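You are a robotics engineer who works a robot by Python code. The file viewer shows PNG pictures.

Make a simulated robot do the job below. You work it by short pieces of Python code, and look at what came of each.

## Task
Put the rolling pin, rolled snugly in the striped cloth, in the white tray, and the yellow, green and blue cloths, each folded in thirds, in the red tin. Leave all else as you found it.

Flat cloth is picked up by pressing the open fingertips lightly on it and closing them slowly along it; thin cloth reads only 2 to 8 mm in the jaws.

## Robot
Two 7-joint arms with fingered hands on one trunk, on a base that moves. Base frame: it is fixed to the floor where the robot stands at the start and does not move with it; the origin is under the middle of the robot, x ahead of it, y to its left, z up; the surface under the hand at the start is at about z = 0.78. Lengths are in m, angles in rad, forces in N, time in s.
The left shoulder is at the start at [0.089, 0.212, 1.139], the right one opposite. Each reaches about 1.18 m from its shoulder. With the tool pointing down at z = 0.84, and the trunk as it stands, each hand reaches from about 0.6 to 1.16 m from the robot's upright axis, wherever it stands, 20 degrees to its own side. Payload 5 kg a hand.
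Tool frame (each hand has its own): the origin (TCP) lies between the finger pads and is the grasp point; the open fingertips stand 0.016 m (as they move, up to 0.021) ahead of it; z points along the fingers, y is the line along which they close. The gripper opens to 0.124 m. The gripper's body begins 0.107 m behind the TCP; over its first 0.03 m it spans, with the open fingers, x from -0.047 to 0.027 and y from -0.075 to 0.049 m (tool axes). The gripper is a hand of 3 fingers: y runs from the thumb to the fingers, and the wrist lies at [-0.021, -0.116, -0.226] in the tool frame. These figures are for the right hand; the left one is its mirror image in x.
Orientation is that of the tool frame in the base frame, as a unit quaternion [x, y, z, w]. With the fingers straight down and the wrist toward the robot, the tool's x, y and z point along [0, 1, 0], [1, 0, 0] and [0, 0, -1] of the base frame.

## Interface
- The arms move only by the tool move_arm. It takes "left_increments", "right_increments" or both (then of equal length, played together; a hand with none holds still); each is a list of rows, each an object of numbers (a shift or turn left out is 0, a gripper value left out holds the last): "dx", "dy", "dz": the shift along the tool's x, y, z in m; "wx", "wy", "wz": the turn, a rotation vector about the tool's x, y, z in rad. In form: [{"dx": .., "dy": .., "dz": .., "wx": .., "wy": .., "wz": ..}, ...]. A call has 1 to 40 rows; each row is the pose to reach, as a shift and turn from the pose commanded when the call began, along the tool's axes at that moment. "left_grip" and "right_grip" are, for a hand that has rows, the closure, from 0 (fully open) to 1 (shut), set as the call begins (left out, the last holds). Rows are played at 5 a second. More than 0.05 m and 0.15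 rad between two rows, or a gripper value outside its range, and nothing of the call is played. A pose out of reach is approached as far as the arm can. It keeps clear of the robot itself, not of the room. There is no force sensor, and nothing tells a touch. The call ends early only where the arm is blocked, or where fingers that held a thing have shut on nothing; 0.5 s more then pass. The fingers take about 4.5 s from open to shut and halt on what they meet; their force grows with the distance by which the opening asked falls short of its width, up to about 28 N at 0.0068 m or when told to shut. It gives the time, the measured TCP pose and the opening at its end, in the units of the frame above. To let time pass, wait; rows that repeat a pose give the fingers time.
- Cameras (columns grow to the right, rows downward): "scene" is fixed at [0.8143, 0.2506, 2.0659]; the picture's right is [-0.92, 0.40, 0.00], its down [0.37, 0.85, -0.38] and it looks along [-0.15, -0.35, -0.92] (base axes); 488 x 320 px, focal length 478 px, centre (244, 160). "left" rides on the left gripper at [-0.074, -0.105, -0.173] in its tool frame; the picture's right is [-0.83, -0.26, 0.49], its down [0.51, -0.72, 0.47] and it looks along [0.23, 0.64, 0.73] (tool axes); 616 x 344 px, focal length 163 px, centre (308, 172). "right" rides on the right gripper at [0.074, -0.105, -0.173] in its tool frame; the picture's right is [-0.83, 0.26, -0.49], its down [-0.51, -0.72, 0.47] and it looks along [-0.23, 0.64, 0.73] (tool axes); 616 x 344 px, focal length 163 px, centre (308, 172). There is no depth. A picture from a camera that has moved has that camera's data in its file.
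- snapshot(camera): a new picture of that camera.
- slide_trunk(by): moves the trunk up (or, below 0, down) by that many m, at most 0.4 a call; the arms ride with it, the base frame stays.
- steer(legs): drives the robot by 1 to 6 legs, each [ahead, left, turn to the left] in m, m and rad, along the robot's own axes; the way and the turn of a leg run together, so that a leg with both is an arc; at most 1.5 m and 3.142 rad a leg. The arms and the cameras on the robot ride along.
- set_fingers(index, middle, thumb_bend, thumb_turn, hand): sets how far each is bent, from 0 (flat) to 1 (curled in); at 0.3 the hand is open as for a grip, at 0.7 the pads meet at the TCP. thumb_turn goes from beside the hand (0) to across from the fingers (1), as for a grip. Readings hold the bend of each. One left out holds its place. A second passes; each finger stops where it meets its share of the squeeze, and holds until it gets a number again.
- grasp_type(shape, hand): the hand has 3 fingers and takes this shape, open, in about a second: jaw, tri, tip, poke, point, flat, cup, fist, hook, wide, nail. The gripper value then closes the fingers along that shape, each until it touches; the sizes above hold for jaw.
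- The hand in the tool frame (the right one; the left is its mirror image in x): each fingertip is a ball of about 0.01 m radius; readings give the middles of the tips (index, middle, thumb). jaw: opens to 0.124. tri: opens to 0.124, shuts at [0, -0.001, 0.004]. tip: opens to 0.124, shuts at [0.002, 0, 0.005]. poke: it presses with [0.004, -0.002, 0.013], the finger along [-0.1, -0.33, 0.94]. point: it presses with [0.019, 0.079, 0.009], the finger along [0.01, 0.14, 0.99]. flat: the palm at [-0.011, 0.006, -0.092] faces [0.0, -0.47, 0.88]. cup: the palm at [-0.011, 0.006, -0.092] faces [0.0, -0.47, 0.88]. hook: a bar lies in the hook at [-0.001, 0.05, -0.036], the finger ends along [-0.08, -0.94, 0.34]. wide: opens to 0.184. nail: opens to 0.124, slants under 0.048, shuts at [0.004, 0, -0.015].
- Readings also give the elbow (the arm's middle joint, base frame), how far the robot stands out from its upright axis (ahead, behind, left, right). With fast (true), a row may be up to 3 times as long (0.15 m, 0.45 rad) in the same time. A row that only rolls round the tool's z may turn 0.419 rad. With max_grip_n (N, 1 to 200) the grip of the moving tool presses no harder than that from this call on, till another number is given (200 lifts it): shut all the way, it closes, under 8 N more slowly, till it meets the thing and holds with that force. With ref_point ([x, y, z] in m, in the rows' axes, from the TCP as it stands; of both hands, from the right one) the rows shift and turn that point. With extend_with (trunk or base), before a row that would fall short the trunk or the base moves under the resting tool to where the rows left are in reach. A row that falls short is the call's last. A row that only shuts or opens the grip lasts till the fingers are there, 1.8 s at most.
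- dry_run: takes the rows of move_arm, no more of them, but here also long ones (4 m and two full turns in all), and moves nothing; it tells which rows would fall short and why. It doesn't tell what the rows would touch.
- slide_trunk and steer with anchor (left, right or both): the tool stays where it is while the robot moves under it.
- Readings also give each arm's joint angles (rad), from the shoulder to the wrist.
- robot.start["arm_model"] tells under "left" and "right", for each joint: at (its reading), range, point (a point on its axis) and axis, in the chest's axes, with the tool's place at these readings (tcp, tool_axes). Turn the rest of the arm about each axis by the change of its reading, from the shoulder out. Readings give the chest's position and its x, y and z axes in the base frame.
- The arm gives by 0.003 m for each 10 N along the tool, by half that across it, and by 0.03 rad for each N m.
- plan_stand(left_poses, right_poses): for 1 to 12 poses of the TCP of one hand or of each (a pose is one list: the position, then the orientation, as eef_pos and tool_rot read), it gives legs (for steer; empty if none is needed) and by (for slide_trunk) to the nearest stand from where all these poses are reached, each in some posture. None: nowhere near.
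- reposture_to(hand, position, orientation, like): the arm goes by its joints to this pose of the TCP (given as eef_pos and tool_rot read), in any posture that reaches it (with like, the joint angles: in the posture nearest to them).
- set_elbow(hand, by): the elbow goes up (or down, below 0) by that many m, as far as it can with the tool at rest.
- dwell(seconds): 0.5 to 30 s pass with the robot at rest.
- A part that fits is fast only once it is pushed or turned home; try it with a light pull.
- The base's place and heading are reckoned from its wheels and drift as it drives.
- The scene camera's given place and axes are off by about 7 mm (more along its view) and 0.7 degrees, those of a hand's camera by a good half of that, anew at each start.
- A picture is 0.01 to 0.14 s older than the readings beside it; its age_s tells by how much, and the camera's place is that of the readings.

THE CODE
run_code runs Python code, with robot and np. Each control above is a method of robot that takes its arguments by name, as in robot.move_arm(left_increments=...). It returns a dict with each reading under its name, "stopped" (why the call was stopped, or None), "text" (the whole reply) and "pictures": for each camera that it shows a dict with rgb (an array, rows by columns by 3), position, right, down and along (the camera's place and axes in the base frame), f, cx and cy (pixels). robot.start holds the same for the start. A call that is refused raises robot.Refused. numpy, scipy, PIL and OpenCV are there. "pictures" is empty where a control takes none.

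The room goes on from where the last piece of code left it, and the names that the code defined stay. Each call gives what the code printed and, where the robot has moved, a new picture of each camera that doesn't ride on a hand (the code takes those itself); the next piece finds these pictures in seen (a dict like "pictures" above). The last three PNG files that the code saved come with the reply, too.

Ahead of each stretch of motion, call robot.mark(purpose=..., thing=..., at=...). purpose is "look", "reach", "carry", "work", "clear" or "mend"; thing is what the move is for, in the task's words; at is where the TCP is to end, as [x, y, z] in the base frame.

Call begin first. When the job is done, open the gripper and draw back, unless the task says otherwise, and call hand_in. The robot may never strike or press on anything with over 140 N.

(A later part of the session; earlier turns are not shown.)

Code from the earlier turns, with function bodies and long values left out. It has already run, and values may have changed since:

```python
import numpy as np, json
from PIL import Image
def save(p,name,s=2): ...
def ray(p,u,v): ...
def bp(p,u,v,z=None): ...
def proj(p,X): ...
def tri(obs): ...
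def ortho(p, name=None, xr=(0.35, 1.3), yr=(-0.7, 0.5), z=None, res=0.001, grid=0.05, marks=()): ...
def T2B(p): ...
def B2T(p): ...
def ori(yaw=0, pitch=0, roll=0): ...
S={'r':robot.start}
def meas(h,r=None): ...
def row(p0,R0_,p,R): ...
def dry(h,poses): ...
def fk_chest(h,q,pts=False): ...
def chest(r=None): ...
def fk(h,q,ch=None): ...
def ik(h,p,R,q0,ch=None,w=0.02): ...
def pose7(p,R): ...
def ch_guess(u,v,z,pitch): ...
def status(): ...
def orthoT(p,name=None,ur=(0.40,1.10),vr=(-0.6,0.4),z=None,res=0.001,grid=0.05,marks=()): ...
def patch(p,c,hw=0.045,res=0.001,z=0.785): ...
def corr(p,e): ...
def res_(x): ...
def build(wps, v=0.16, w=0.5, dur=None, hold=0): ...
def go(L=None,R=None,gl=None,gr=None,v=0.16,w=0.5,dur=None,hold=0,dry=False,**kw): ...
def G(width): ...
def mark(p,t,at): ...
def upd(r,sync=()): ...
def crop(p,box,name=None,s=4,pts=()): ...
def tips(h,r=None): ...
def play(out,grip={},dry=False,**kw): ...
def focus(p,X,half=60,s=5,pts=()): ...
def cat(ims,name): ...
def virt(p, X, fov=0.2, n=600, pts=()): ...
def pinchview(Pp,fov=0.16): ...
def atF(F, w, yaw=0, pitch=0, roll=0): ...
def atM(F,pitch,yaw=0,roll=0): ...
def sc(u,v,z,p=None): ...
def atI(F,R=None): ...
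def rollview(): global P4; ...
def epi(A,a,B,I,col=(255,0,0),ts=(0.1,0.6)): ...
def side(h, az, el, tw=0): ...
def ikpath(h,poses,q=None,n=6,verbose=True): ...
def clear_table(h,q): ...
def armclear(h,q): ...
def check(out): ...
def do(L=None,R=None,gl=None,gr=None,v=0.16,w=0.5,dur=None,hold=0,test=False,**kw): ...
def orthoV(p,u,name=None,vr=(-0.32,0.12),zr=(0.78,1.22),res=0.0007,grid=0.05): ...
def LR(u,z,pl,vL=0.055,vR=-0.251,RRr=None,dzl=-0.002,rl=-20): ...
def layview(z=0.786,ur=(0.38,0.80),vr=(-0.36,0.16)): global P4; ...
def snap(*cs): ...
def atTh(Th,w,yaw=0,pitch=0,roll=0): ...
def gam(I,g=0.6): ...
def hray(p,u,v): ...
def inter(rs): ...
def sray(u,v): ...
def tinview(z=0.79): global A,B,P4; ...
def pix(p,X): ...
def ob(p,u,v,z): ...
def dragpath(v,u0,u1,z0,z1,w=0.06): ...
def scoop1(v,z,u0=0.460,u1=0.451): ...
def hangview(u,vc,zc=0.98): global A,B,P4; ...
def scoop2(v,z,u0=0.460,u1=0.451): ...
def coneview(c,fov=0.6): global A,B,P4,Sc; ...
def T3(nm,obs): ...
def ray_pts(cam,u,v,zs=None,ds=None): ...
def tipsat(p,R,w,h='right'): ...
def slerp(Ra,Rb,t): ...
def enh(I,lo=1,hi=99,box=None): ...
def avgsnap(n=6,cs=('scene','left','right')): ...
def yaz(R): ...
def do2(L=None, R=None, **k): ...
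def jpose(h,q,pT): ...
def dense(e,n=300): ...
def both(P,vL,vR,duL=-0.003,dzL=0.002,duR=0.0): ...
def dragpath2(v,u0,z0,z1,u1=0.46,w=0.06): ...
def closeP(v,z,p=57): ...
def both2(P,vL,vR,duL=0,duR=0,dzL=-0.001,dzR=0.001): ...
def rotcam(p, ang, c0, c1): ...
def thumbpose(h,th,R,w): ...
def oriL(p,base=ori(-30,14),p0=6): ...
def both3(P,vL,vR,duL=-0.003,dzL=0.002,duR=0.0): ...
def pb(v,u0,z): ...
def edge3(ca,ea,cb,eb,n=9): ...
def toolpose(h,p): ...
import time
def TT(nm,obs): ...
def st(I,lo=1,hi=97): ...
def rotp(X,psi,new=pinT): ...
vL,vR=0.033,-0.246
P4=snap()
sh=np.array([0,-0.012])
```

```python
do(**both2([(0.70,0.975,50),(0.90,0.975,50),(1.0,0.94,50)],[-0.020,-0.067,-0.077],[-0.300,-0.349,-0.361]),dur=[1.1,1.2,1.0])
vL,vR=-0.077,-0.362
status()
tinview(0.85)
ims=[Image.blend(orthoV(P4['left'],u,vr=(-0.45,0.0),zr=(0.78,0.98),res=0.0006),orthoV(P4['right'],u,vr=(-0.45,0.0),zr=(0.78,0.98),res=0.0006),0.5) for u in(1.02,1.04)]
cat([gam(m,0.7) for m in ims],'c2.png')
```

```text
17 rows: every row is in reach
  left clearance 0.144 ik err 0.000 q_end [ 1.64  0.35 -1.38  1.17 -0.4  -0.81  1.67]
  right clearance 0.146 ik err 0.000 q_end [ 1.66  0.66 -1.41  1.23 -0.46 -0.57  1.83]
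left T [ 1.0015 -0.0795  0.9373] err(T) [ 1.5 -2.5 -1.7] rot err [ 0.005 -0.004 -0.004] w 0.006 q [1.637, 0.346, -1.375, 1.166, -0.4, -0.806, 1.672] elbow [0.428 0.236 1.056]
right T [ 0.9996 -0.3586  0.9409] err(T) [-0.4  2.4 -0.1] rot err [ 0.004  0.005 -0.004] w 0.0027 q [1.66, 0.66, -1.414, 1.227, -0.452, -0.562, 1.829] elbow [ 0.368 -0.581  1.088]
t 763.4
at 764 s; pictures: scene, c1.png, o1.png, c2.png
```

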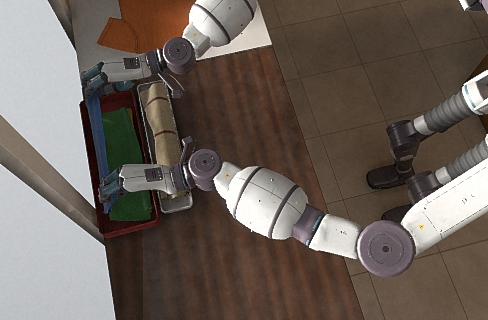

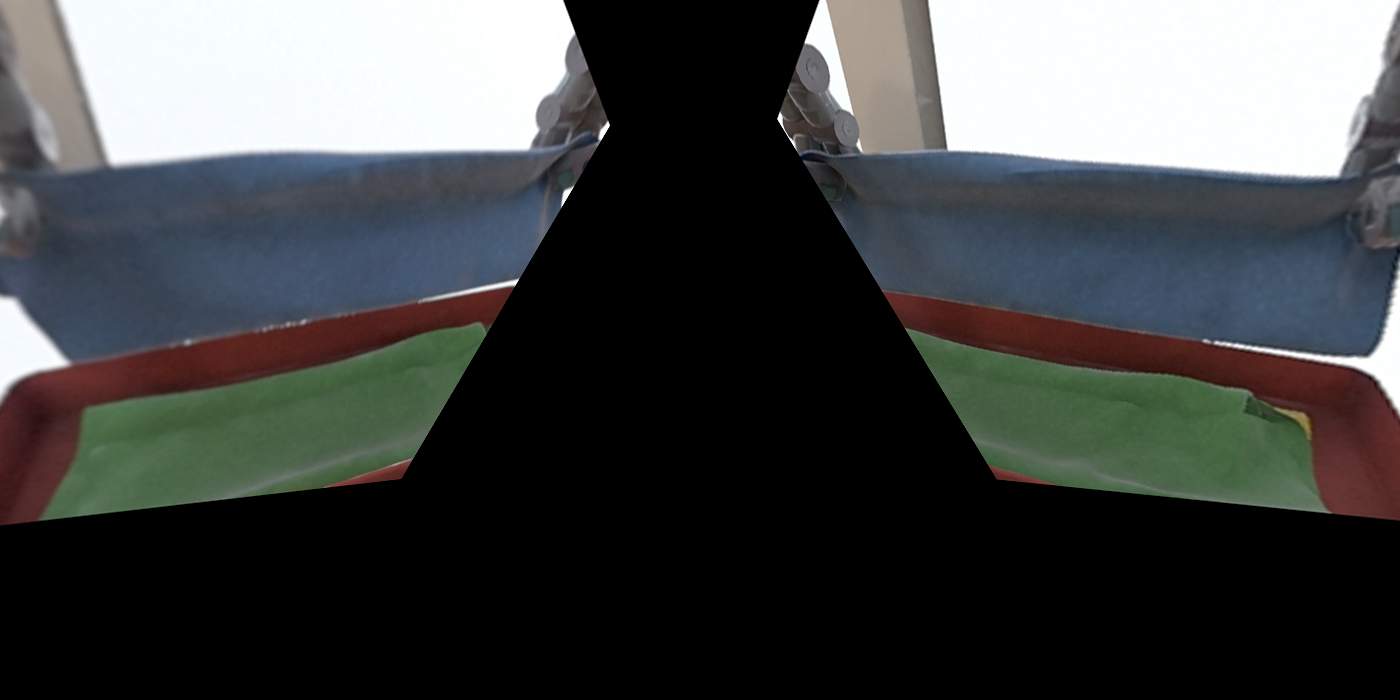

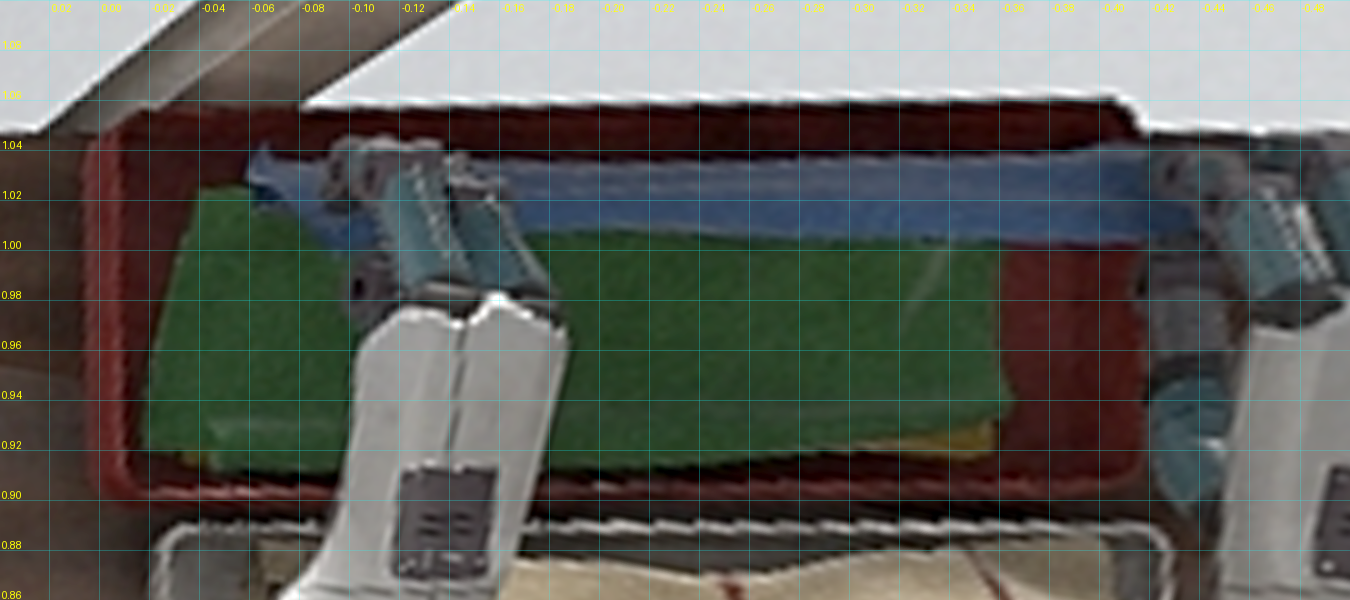

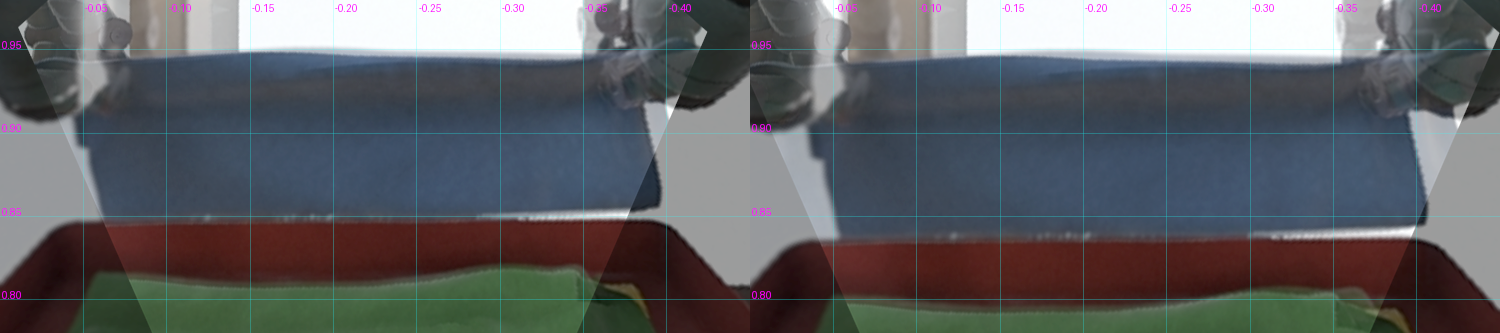

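```python
Lp=[([u,vL,z+0.001],ori(0,p)) for u,z,p in[(1.009,0.898,50),(0.993,0.879,44),(0.972,0.856,32),(0.965,0.827,14)]]
Rp=[([u,vR,z],ori(0,p)) for u,z,p in[(1.009,0.896,50),(0.993,0.877,44),(0.972,0.855,32),(0.965,0.827,14)]]
do(L=Lp,R=Rp,dur=[0.8,0.55,0.65,0.8])
status()
tinview(0.805)
orthoT(P4['left'],'o2.png',ur=(0.86,1.10),vr=(-0.46,0.0),z=0.81,res=0.0005,grid=0.02)
orthoT(P4['right'],'o3.png',ur=(0.86,1.10),vr=(-0.46,0.0),z=0.81,res=0.0005,grid=0.02)
cat([gam(Image.open('o2.png'),0.7),gam(Image.open('o3.png'),0.7)],'c2.png');Image.open('c1.png').save('c1.png');Image.open('o1.png').save('o1.png')
```

```text
14 rows: every row is in reach
  left clearance 0.102 ik err 0.000 q_end [ 1.72  0.28 -1.44  1.    0.53 -0.85  1.07]
  right clearance 0.099 ik err 0.000 q_end [ 1.94  0.56 -1.88  1.05  0.85 -0.51  1.07]
left T [ 0.9658 -0.0797  0.8272] err(T) [ 0.8 -2.7 -0.8] rot err [ 0.002 -0.007  0.001] w 0.006 q [1.731, 0.281, -1.459, 0.991, 0.545, -0.829, 1.075] elbow [0.449 0.205 1.093]
right T [ 0.9651 -0.3588  0.8271] err(T) [0.1 3.2 0.1] rot err [-0.001  0.007 -0.006] w 0.0026 q [1.957, 0.552, -1.934, 1.051, 0.866, -0.487, 1.098] elbow [ 0.419 -0.539  1.183]
t 770.0
at 770 s; pictures: scene, c2.png, c1.png, o1.png
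```

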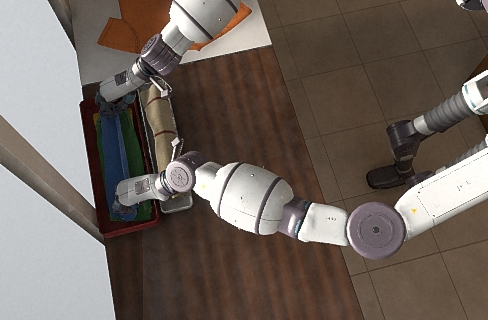

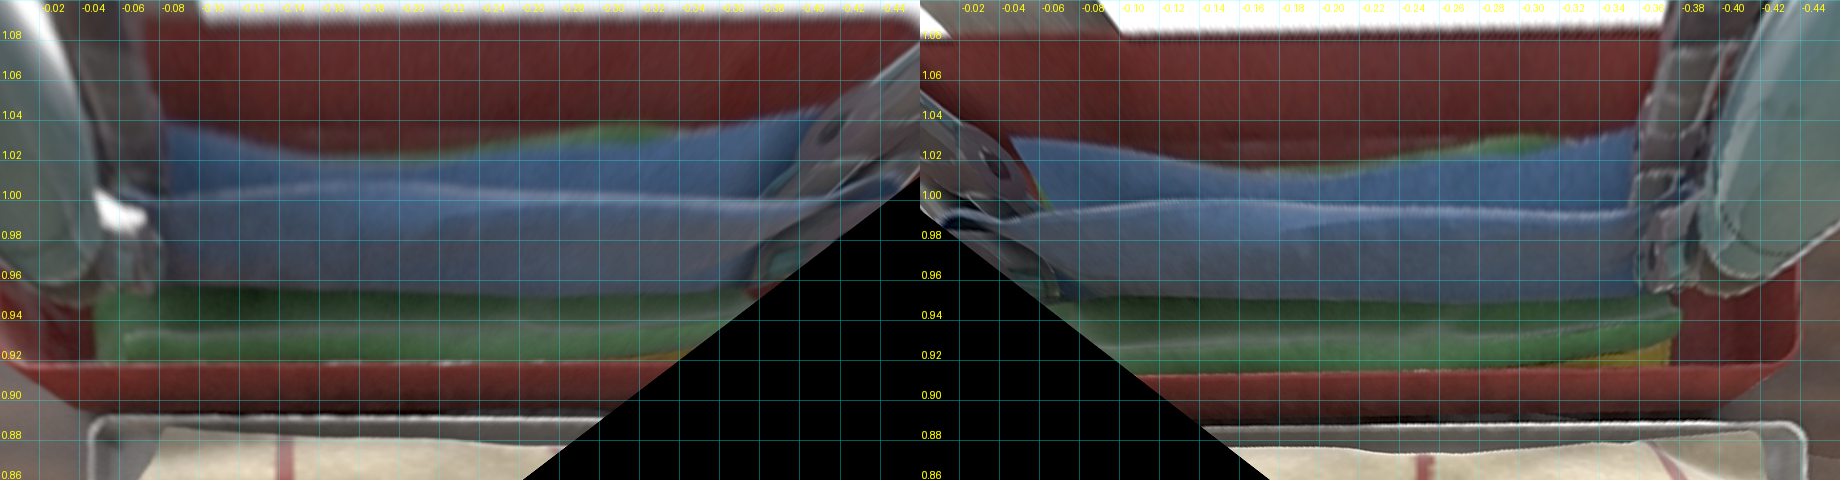

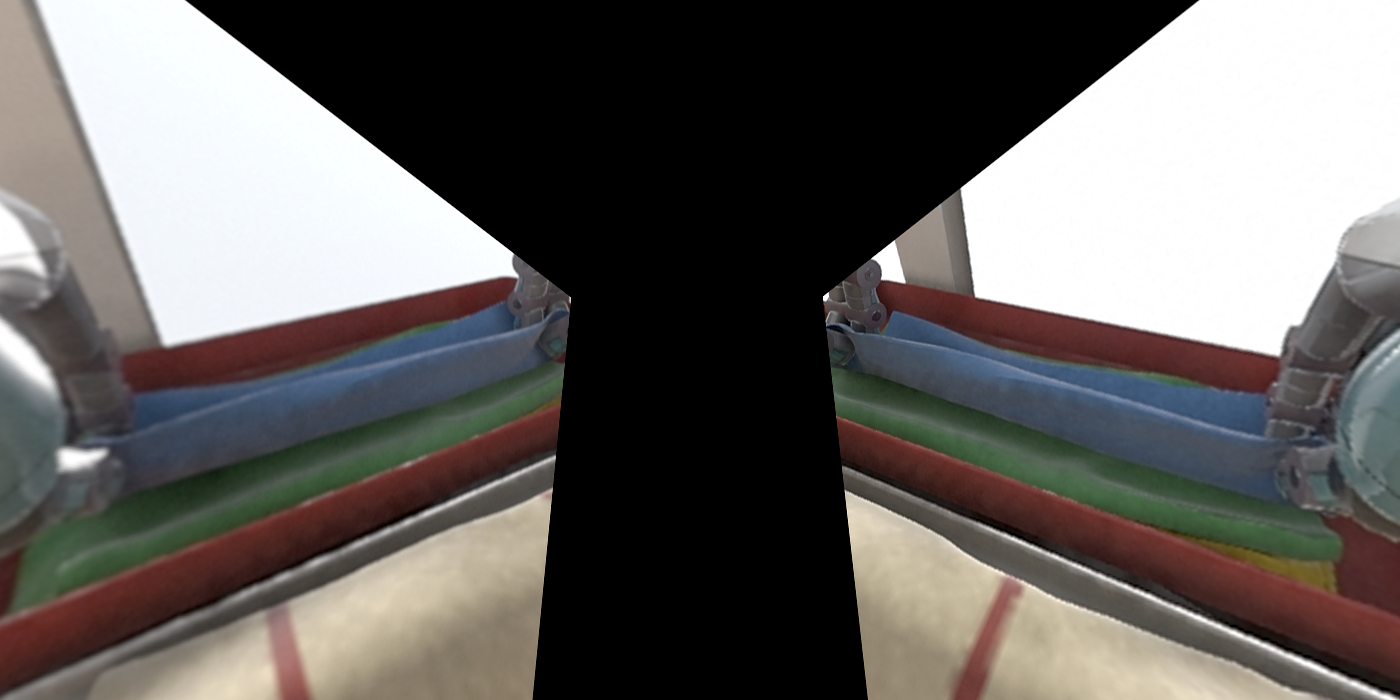

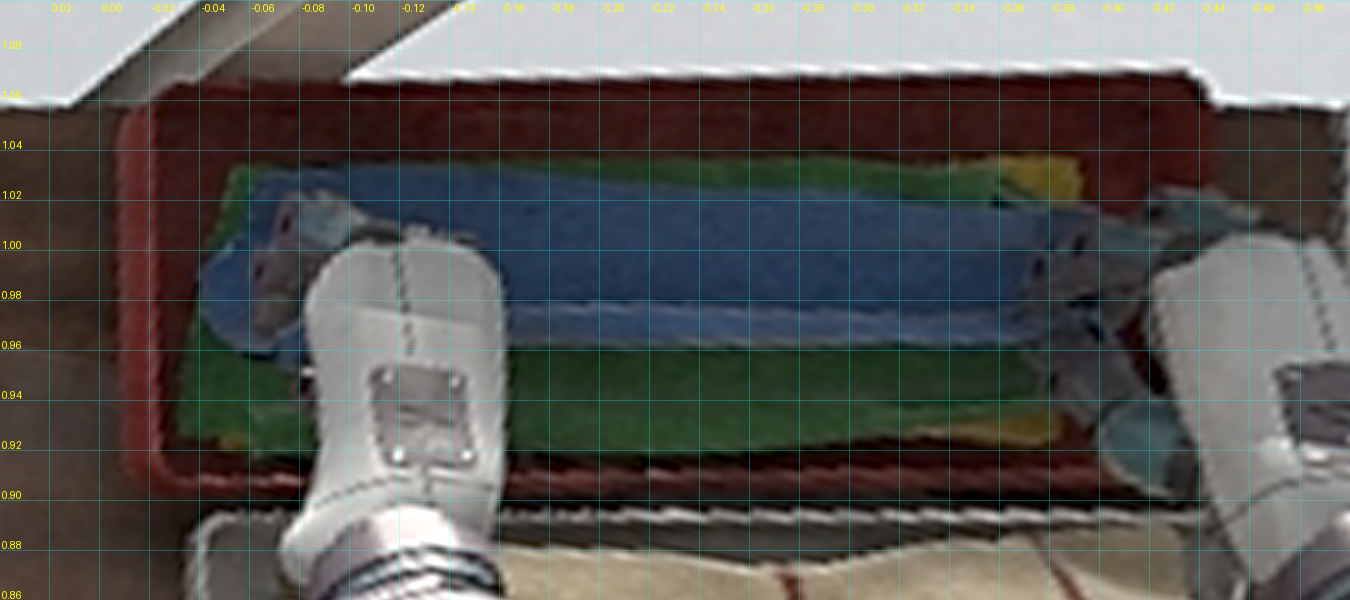

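```python
mark('clear','blue cloth',[0.92,-0.03,0.93])
Lp=[([0.969,vL,0.832],ori(0,25))];Rp=[([0.971,vR,0.832],ori(0,25))]
do(L=Lp,R=Rp,dur=[0.5])
Lp=[([0.969,vL,0.833],ori(0,24)),([0.967,vL+0.032,0.834],ori(0,23)),([0.962,vL+0.037,0.872],ori(0,20)),([0.92,-0.03,0.94],ori(0,16))]
Rp=[([0.971,vR,0.832],ori(0,24)),([0.968,vR-0.033,0.833],ori(0,23)),([0.962,vR-0.037,0.871],ori(0,21)),([0.91,-0.39,0.94],ori(0,20))]
do(L=Lp,R=Rp,dur=[0.6,0.65,0.6,0.7],gl=G(0.02),gr=G(0.02))
status()
tinview(0.81)
orthoT(P4['left'],'o2.png',ur=(0.86,1.10),vr=(-0.46,0.0),z=0.81,res=0.0005,grid=0.02)
orthoT(P4['right'],'o3.png',ur=(0.86,1.10),vr=(-0.46,0.0),z=0.81,res=0.0005,grid=0.02)
cat([gam(Image.open('o2.png'),0.7),gam(Image.open('o3.png'),0.7)],'c2.png');Image.open('c1.png').save('c1.png');Image.open('o1.png').save('o1.png')
```

```text
3 rows: every row is in reach
  left clearance 0.136 ik err 0.000 q_end [ 1.67  0.32 -1.44  1.09  0.21 -0.8   1.31]
  right clearance 0.136 ik err 0.000 q_end [ 1.83  0.62 -1.74  1.13  0.34 -0.51  1.4 ]
13 rows: every row is in reach
  left clearance 0.137 ik err 0.000 q_end [ 1.81  0.49 -1.42  1.35  0.57 -1.01  1.1 ]
  right clearance 0.137 ik err 0.000 q_end [ 2.09  0.78 -1.9   1.43  0.66 -0.63  1.26]
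left T [ 0.9213 -0.0303  0.937 ] err(T) [ 1.3 -0.3 -3. ] rot err [ 0.005 -0.001  0.004] w 0.0197 q [1.822, 0.49, -1.436, 1.346, 0.581, -1.002, 1.1] elbow [0.431 0.301 1.139]
right T [ 0.9099 -0.3887  0.9386] err(T) [-0.1  1.3 -1.4] rot err [-0.     0.003 -0.002] w 0.0202 q [2.1, 0.78, -1.916, 1.429, 0.656, -0.62, 1.271] elbow [ 0.36  -0.628  1.24 ]
t 774.4
at 774 s; pictures: scene, c2.png, c1.png, o1.png
```

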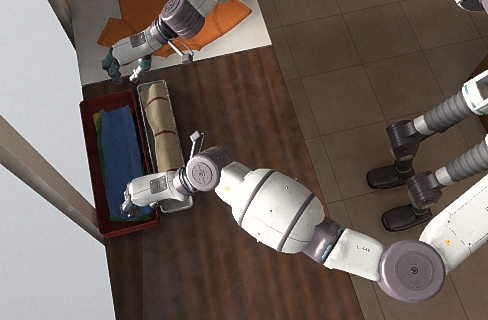

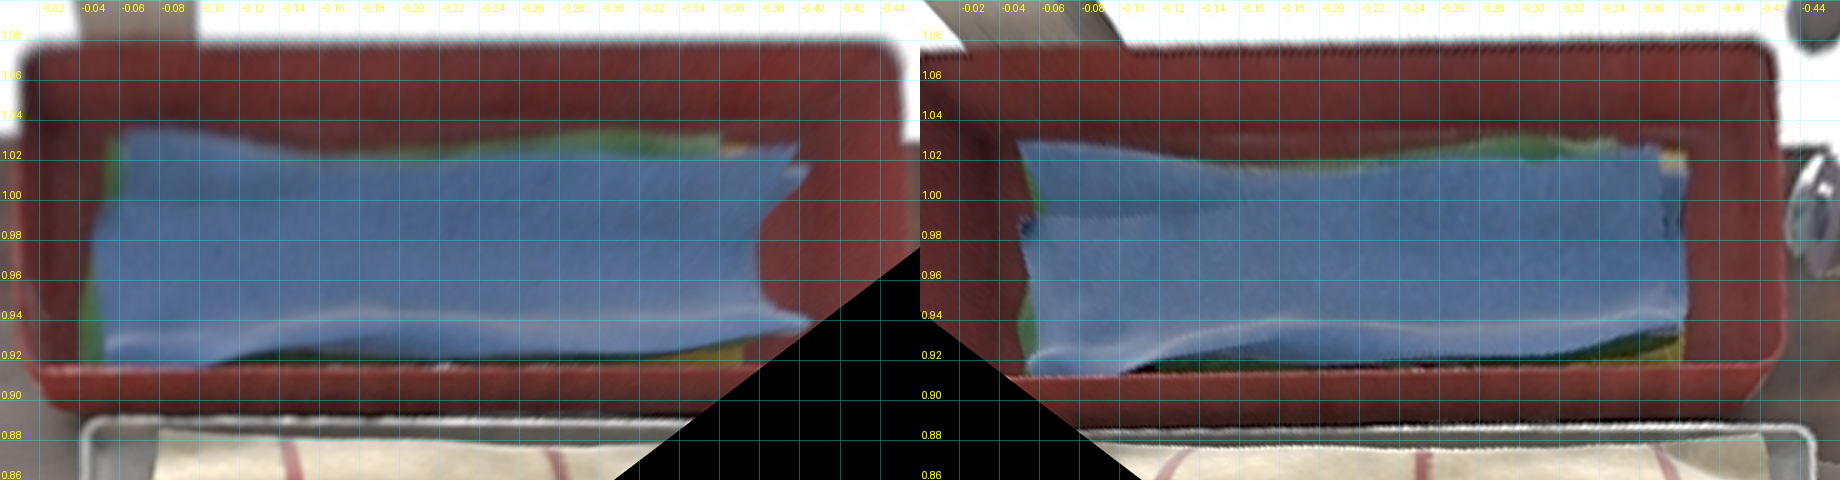

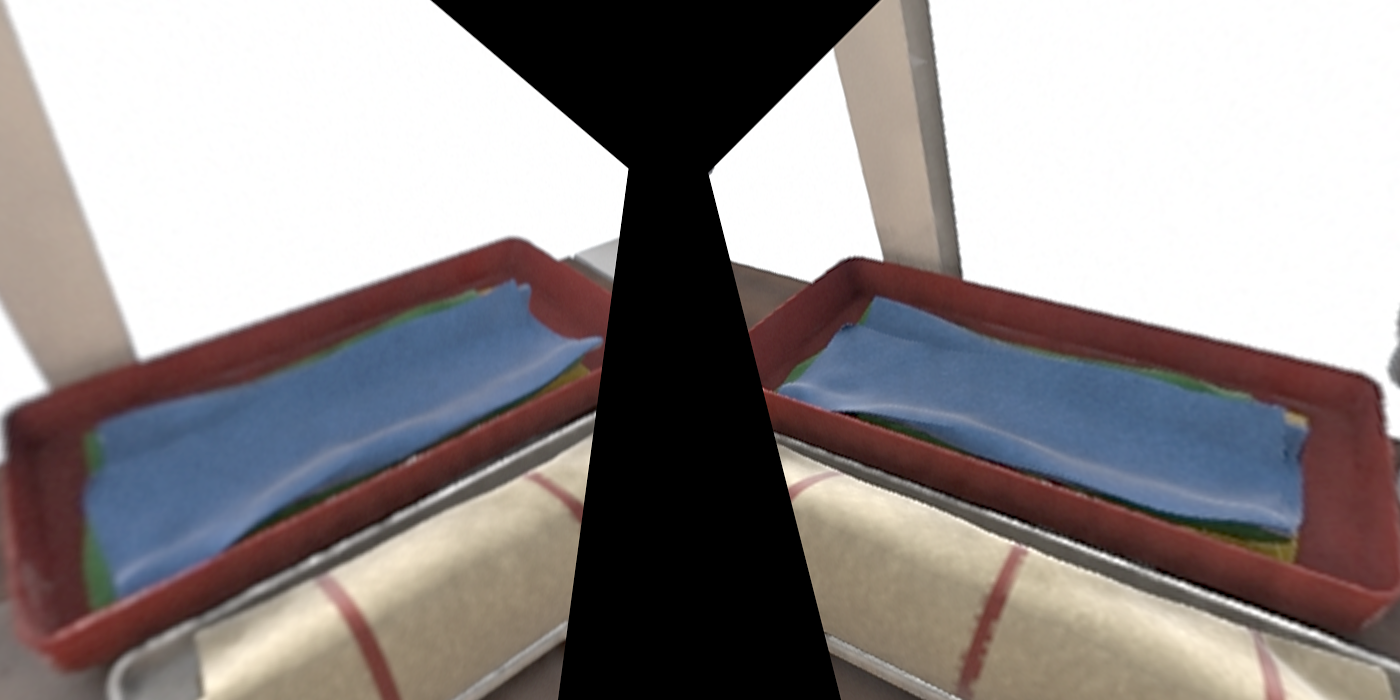

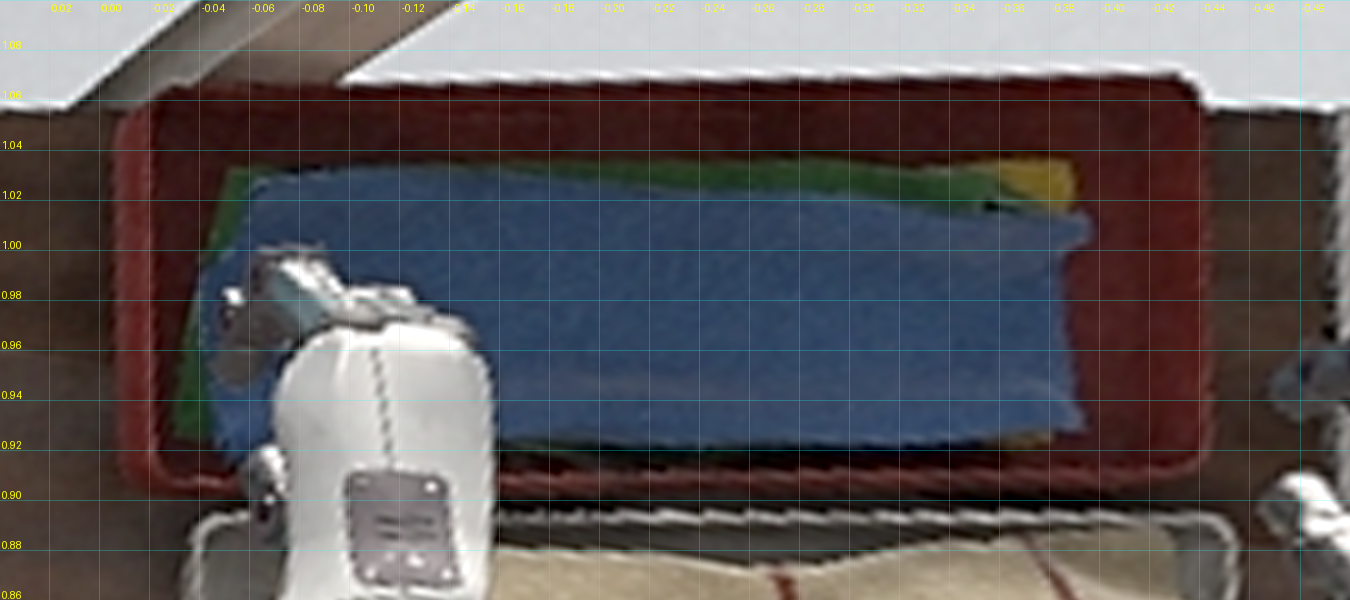

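```python
cR=T2B([0.975,-0.36,0.815])
A=virt(P4['left'],cR,0.18,n=700);B=virt(P4['right'],cR,0.18,n=700);Sc=virt(P4['scene'],cR,0.18,n=700)
cat([gam(A,0.8),gam(B,0.8),gam(Sc,0.6)],'c1.png')
cL=T2B([0.975,-0.09,0.815])
A2=virt(P4['left'],cL,0.18,n=700);B2=virt(P4['right'],cL,0.18,n=700)
cat([gam(A2,0.8),gam(B2,0.8)],'c2.png')
```

```text
at 774 s; pictures: c2.png
```

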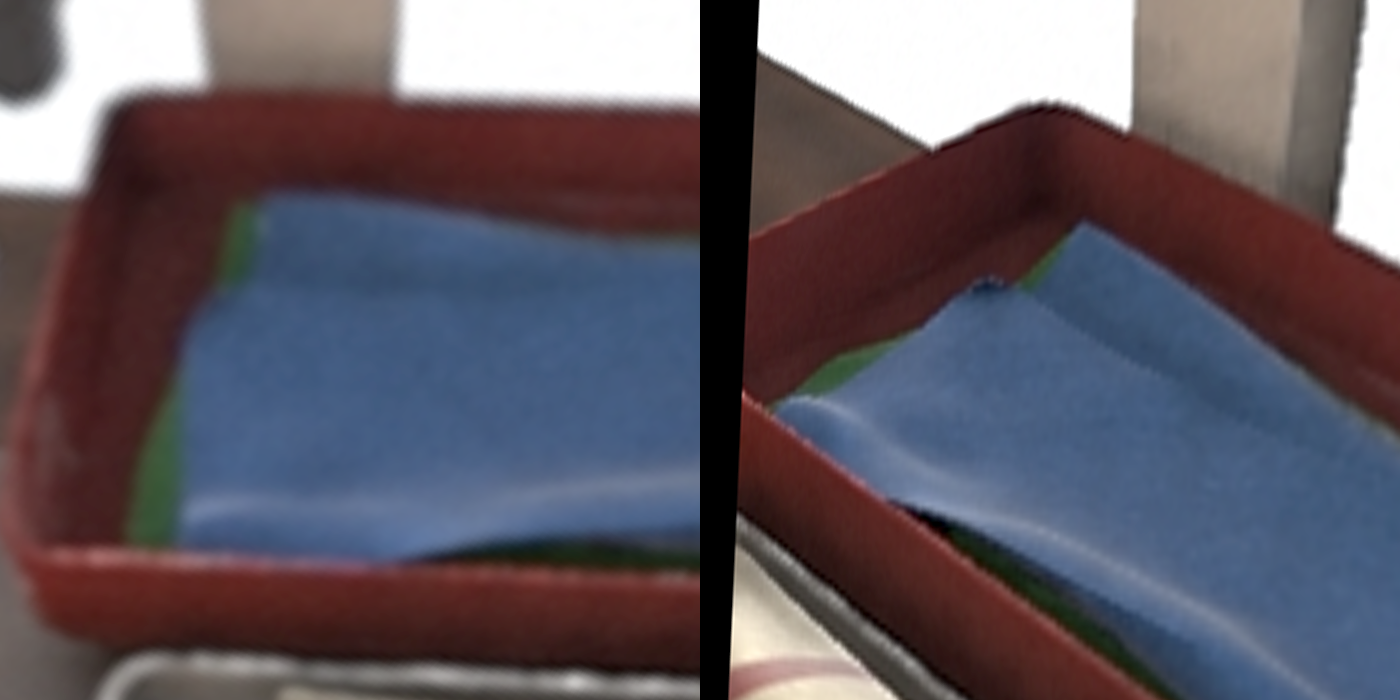

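```python
cat([gam(A,0.8),gam(B,0.8)],'c1.png');gam(Sc,0.6).save('c3.png')
```

```text
at 774 s; pictures: c1.png, c3.png
```

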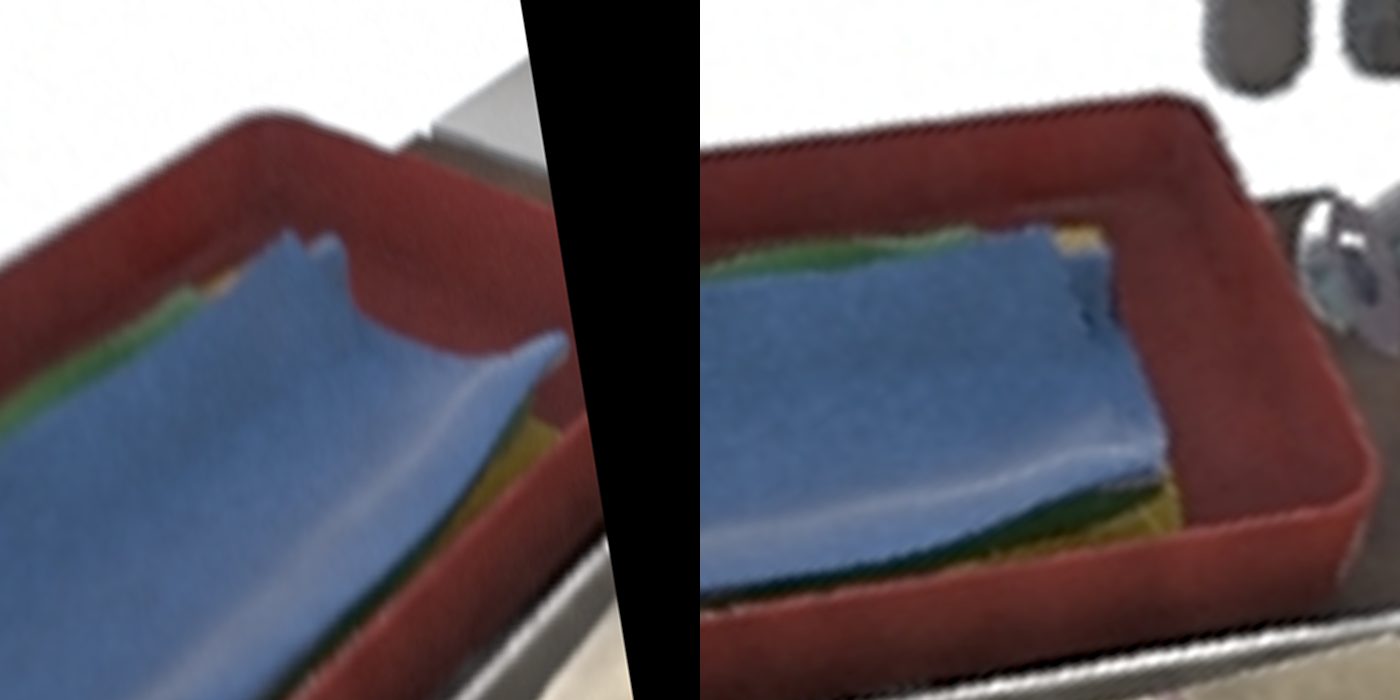

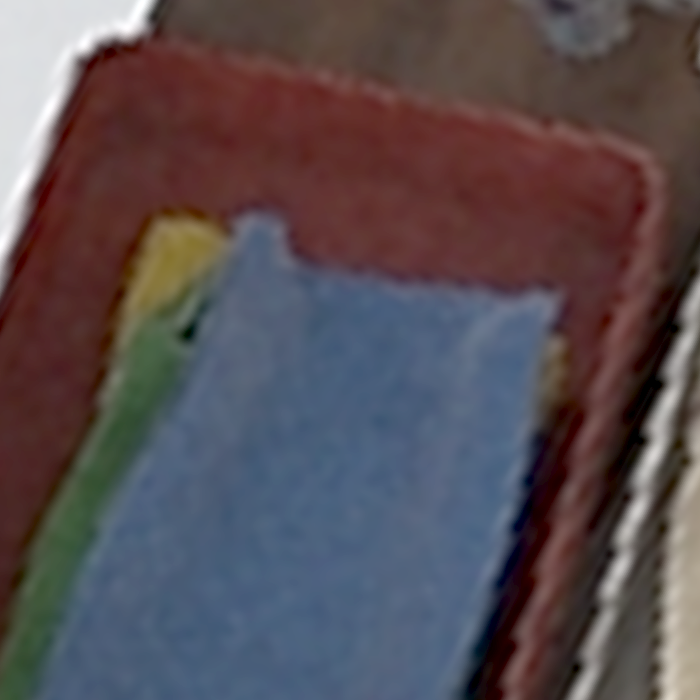

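```python
a,b,s=A.cam,B.cam,Sc.cam
T3('near corner',[(a,562,340),(b,463,455),(s,556,295)])
T3('apex corner',[(a,335,238),(b,408,252),(s,272,215)])
T3('flap corner',[(a,290,232),(b,350,228)])
T3('trough',[(a,440,355),(b,440,375),(s,400,280)])
T3('tin corner near right',[(b,672,480),(s,655,165)])
T3('tin corner far right',[(a,265,110),(b,490,98),(s,95,50)])
a2,b2=A2.cam,B2.cam
T3('L apex corner',[(a2,262,198),(b2,385,222)])
T3('L flap corner',[(a2,215,297),(b2,295,280)])
T3('L near corner',[(a2,185,520),(b2,80,405)])
T3('L arch start',[(a2,410,560),(b2,190,500)])
```

```text
near corner [ 0.925 -0.378  0.832] [0.0011 0.0017 0.0022]
apex corner [ 1.001 -0.384  0.826] [0.0018 0.0046 0.0041]
flap corner [ 0.997 -0.364  0.839] [0.0013 0.0013]
trough [ 0.968 -0.385  0.806] [0.0047 0.0032 0.0039]
tin corner near right [ 0.911 -0.422  0.832] [0.0026 0.0026]
tin corner far right [ 1.06  -0.422  0.826] [0.0036 0.0044 0.0033]
L apex corner [ 1.016 -0.064  0.825] [0.002 0.002]
L flap corner [ 0.992 -0.053  0.811] [0.0018 0.0018]
L near corner [ 0.92  -0.054  0.812] [0.0045 0.0045]
L arch start [ 0.91  -0.106  0.819] [0.0024 0.0024]
at 774 s; pictures: none, as the robot has not moved
```

```python
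mark('clear','blue cloth',[0.62,0.12,1.06])
do(L=[([0.80,0.03,1.01],ori(0,16)),([0.62,0.12,1.06],ori(0,14))],R=[([0.79,-0.375,1.01],ori(0,18)),([0.62,-0.34,1.06],ori(0,14))],dur=[1.4,2.0],gl=0,gr=0)
status()
time.sleep(2)
P4=snap()
gam(orthoT(P4['scene'],None,ur=(0.78,1.10),vr=(-0.52,0.04),z=0.81,res=0.0004,grid=0.02),0.7).save('o1.png')
c=T2B([0.92,-0.23,0.82])
cat([gam(virt(P4['left'],c,0.55,n=700),0.7),gam(virt(P4['right'],c,0.55,n=700),0.7)],'c1.png')
st0=robot.start['pictures']['scene']['rgb']
cat([Image.fromarray(st0).resize((976,640),Image.BICUBIC),Image.fromarray(P4['scene']['rgb']).resize((976,640),Image.BICUBIC)],'c2.png')
```

```text
17 rows: every row is in reach
  left clearance 0.268 ik err 0.000 q_end [ 1.89  1.13 -1.35  2.27  0.75 -1.31  1.21]
  right clearance 0.266 ik err 0.000 q_end [ 2.37  1.14 -1.89  2.26  0.79 -1.13  1.34]
left T [0.622  0.1204 1.0578] err(T) [ 2.   0.4 -2.2] rot err [ 0.005 -0.005  0.002] w 0.1178 q [1.866, 1.129, -1.33, 2.265, 0.749, -1.304, 1.203] elbow [0.238 0.526 1.203]
right T [ 0.6201 -0.3396  1.0595] err(T) [ 0.1  0.4 -0.5] rot err [-0.004  0.003  0.001] w 0.117 q [2.347, 1.14, -1.881, 2.264, 0.773, -1.133, 1.347] elbow [ 0.219 -0.734  1.295]
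t 778.3
at 781 s; pictures: scene, o1.png, c1.png, c2.png
```

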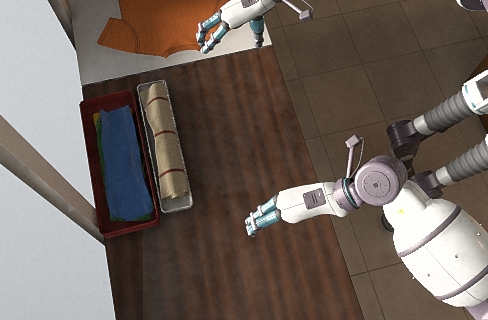

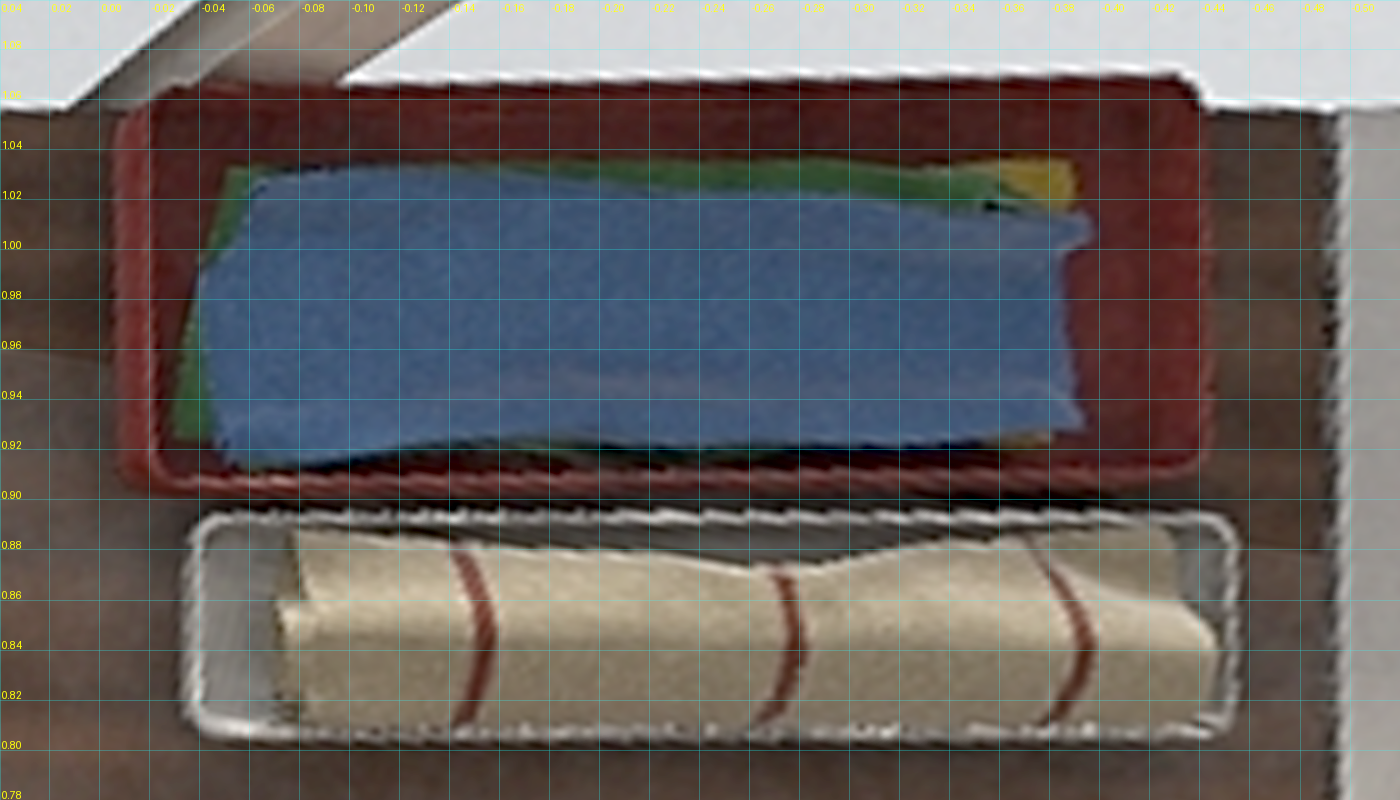

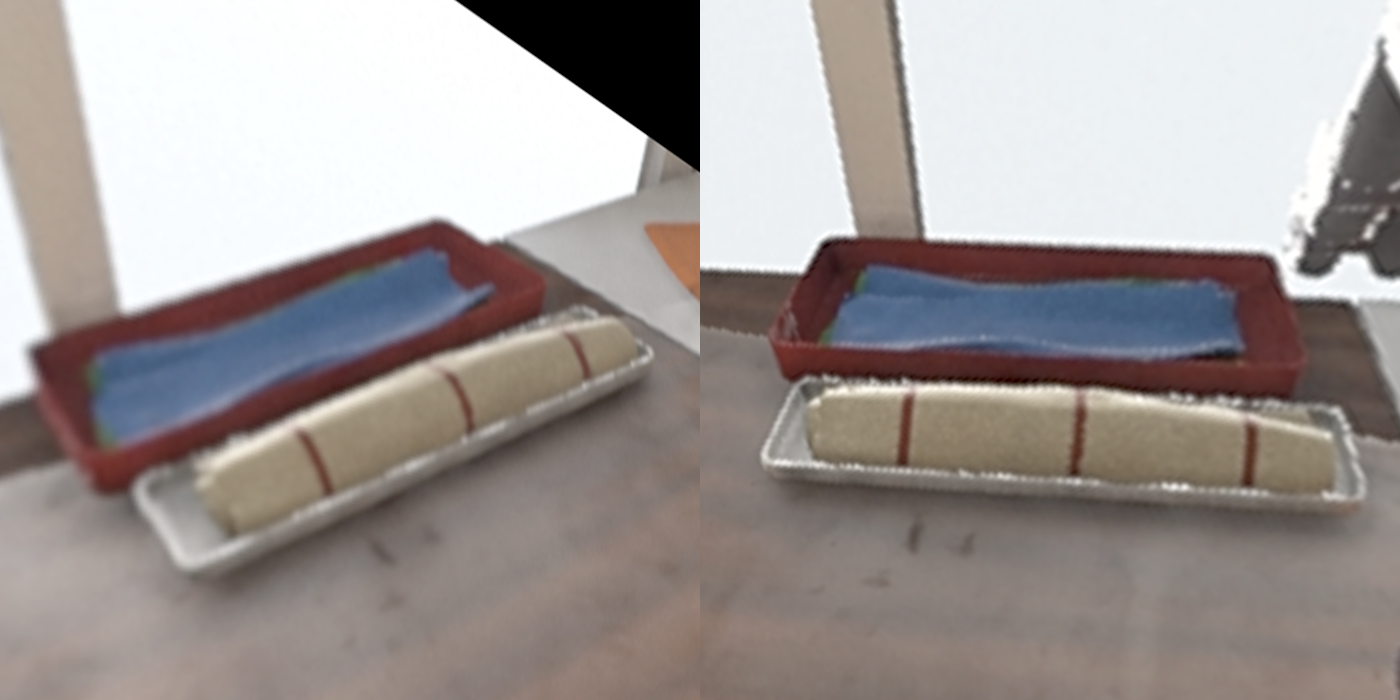

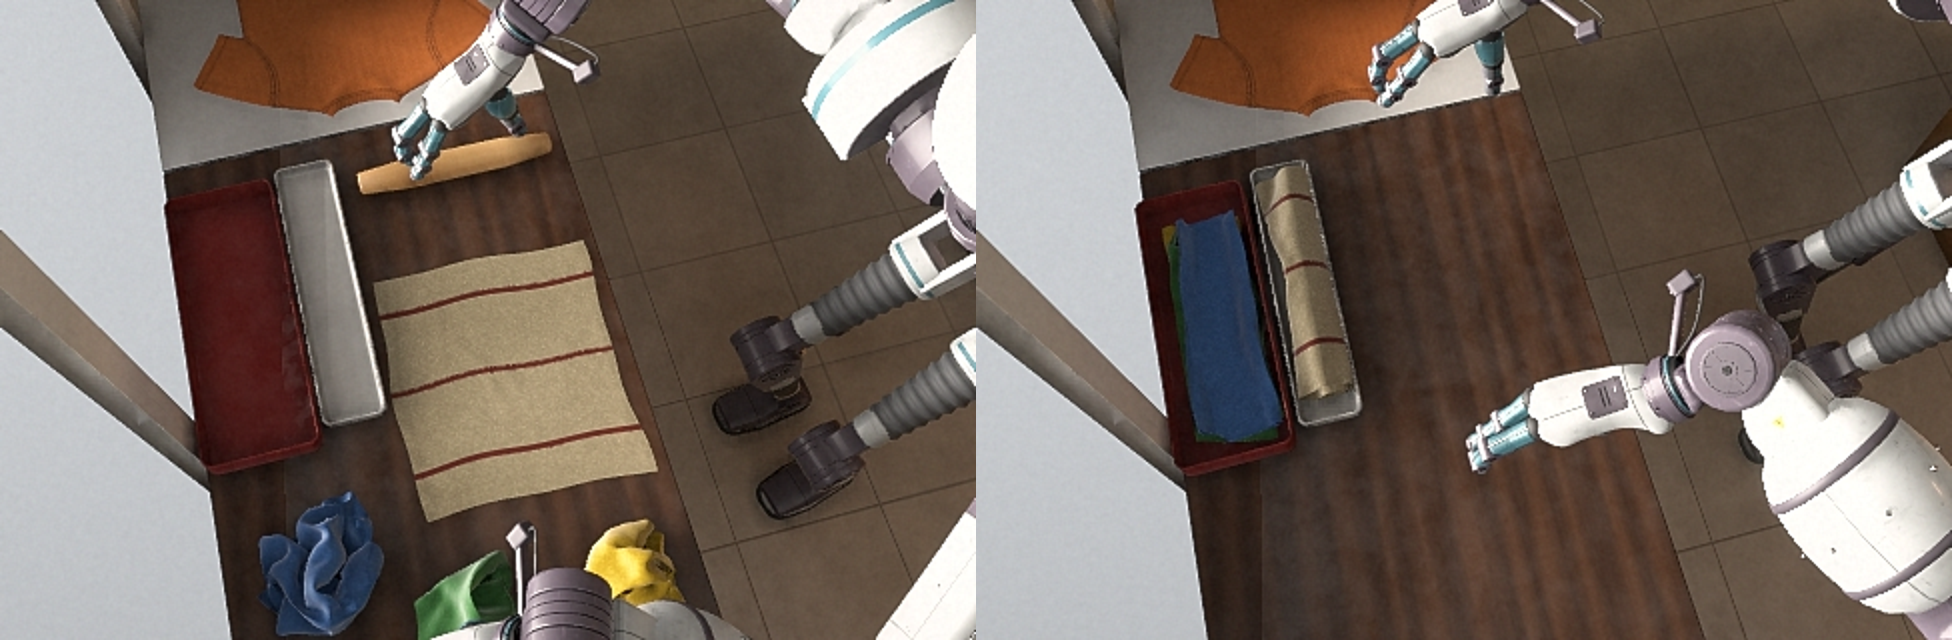

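Request:
hand_in()

```text
Handed in.
```

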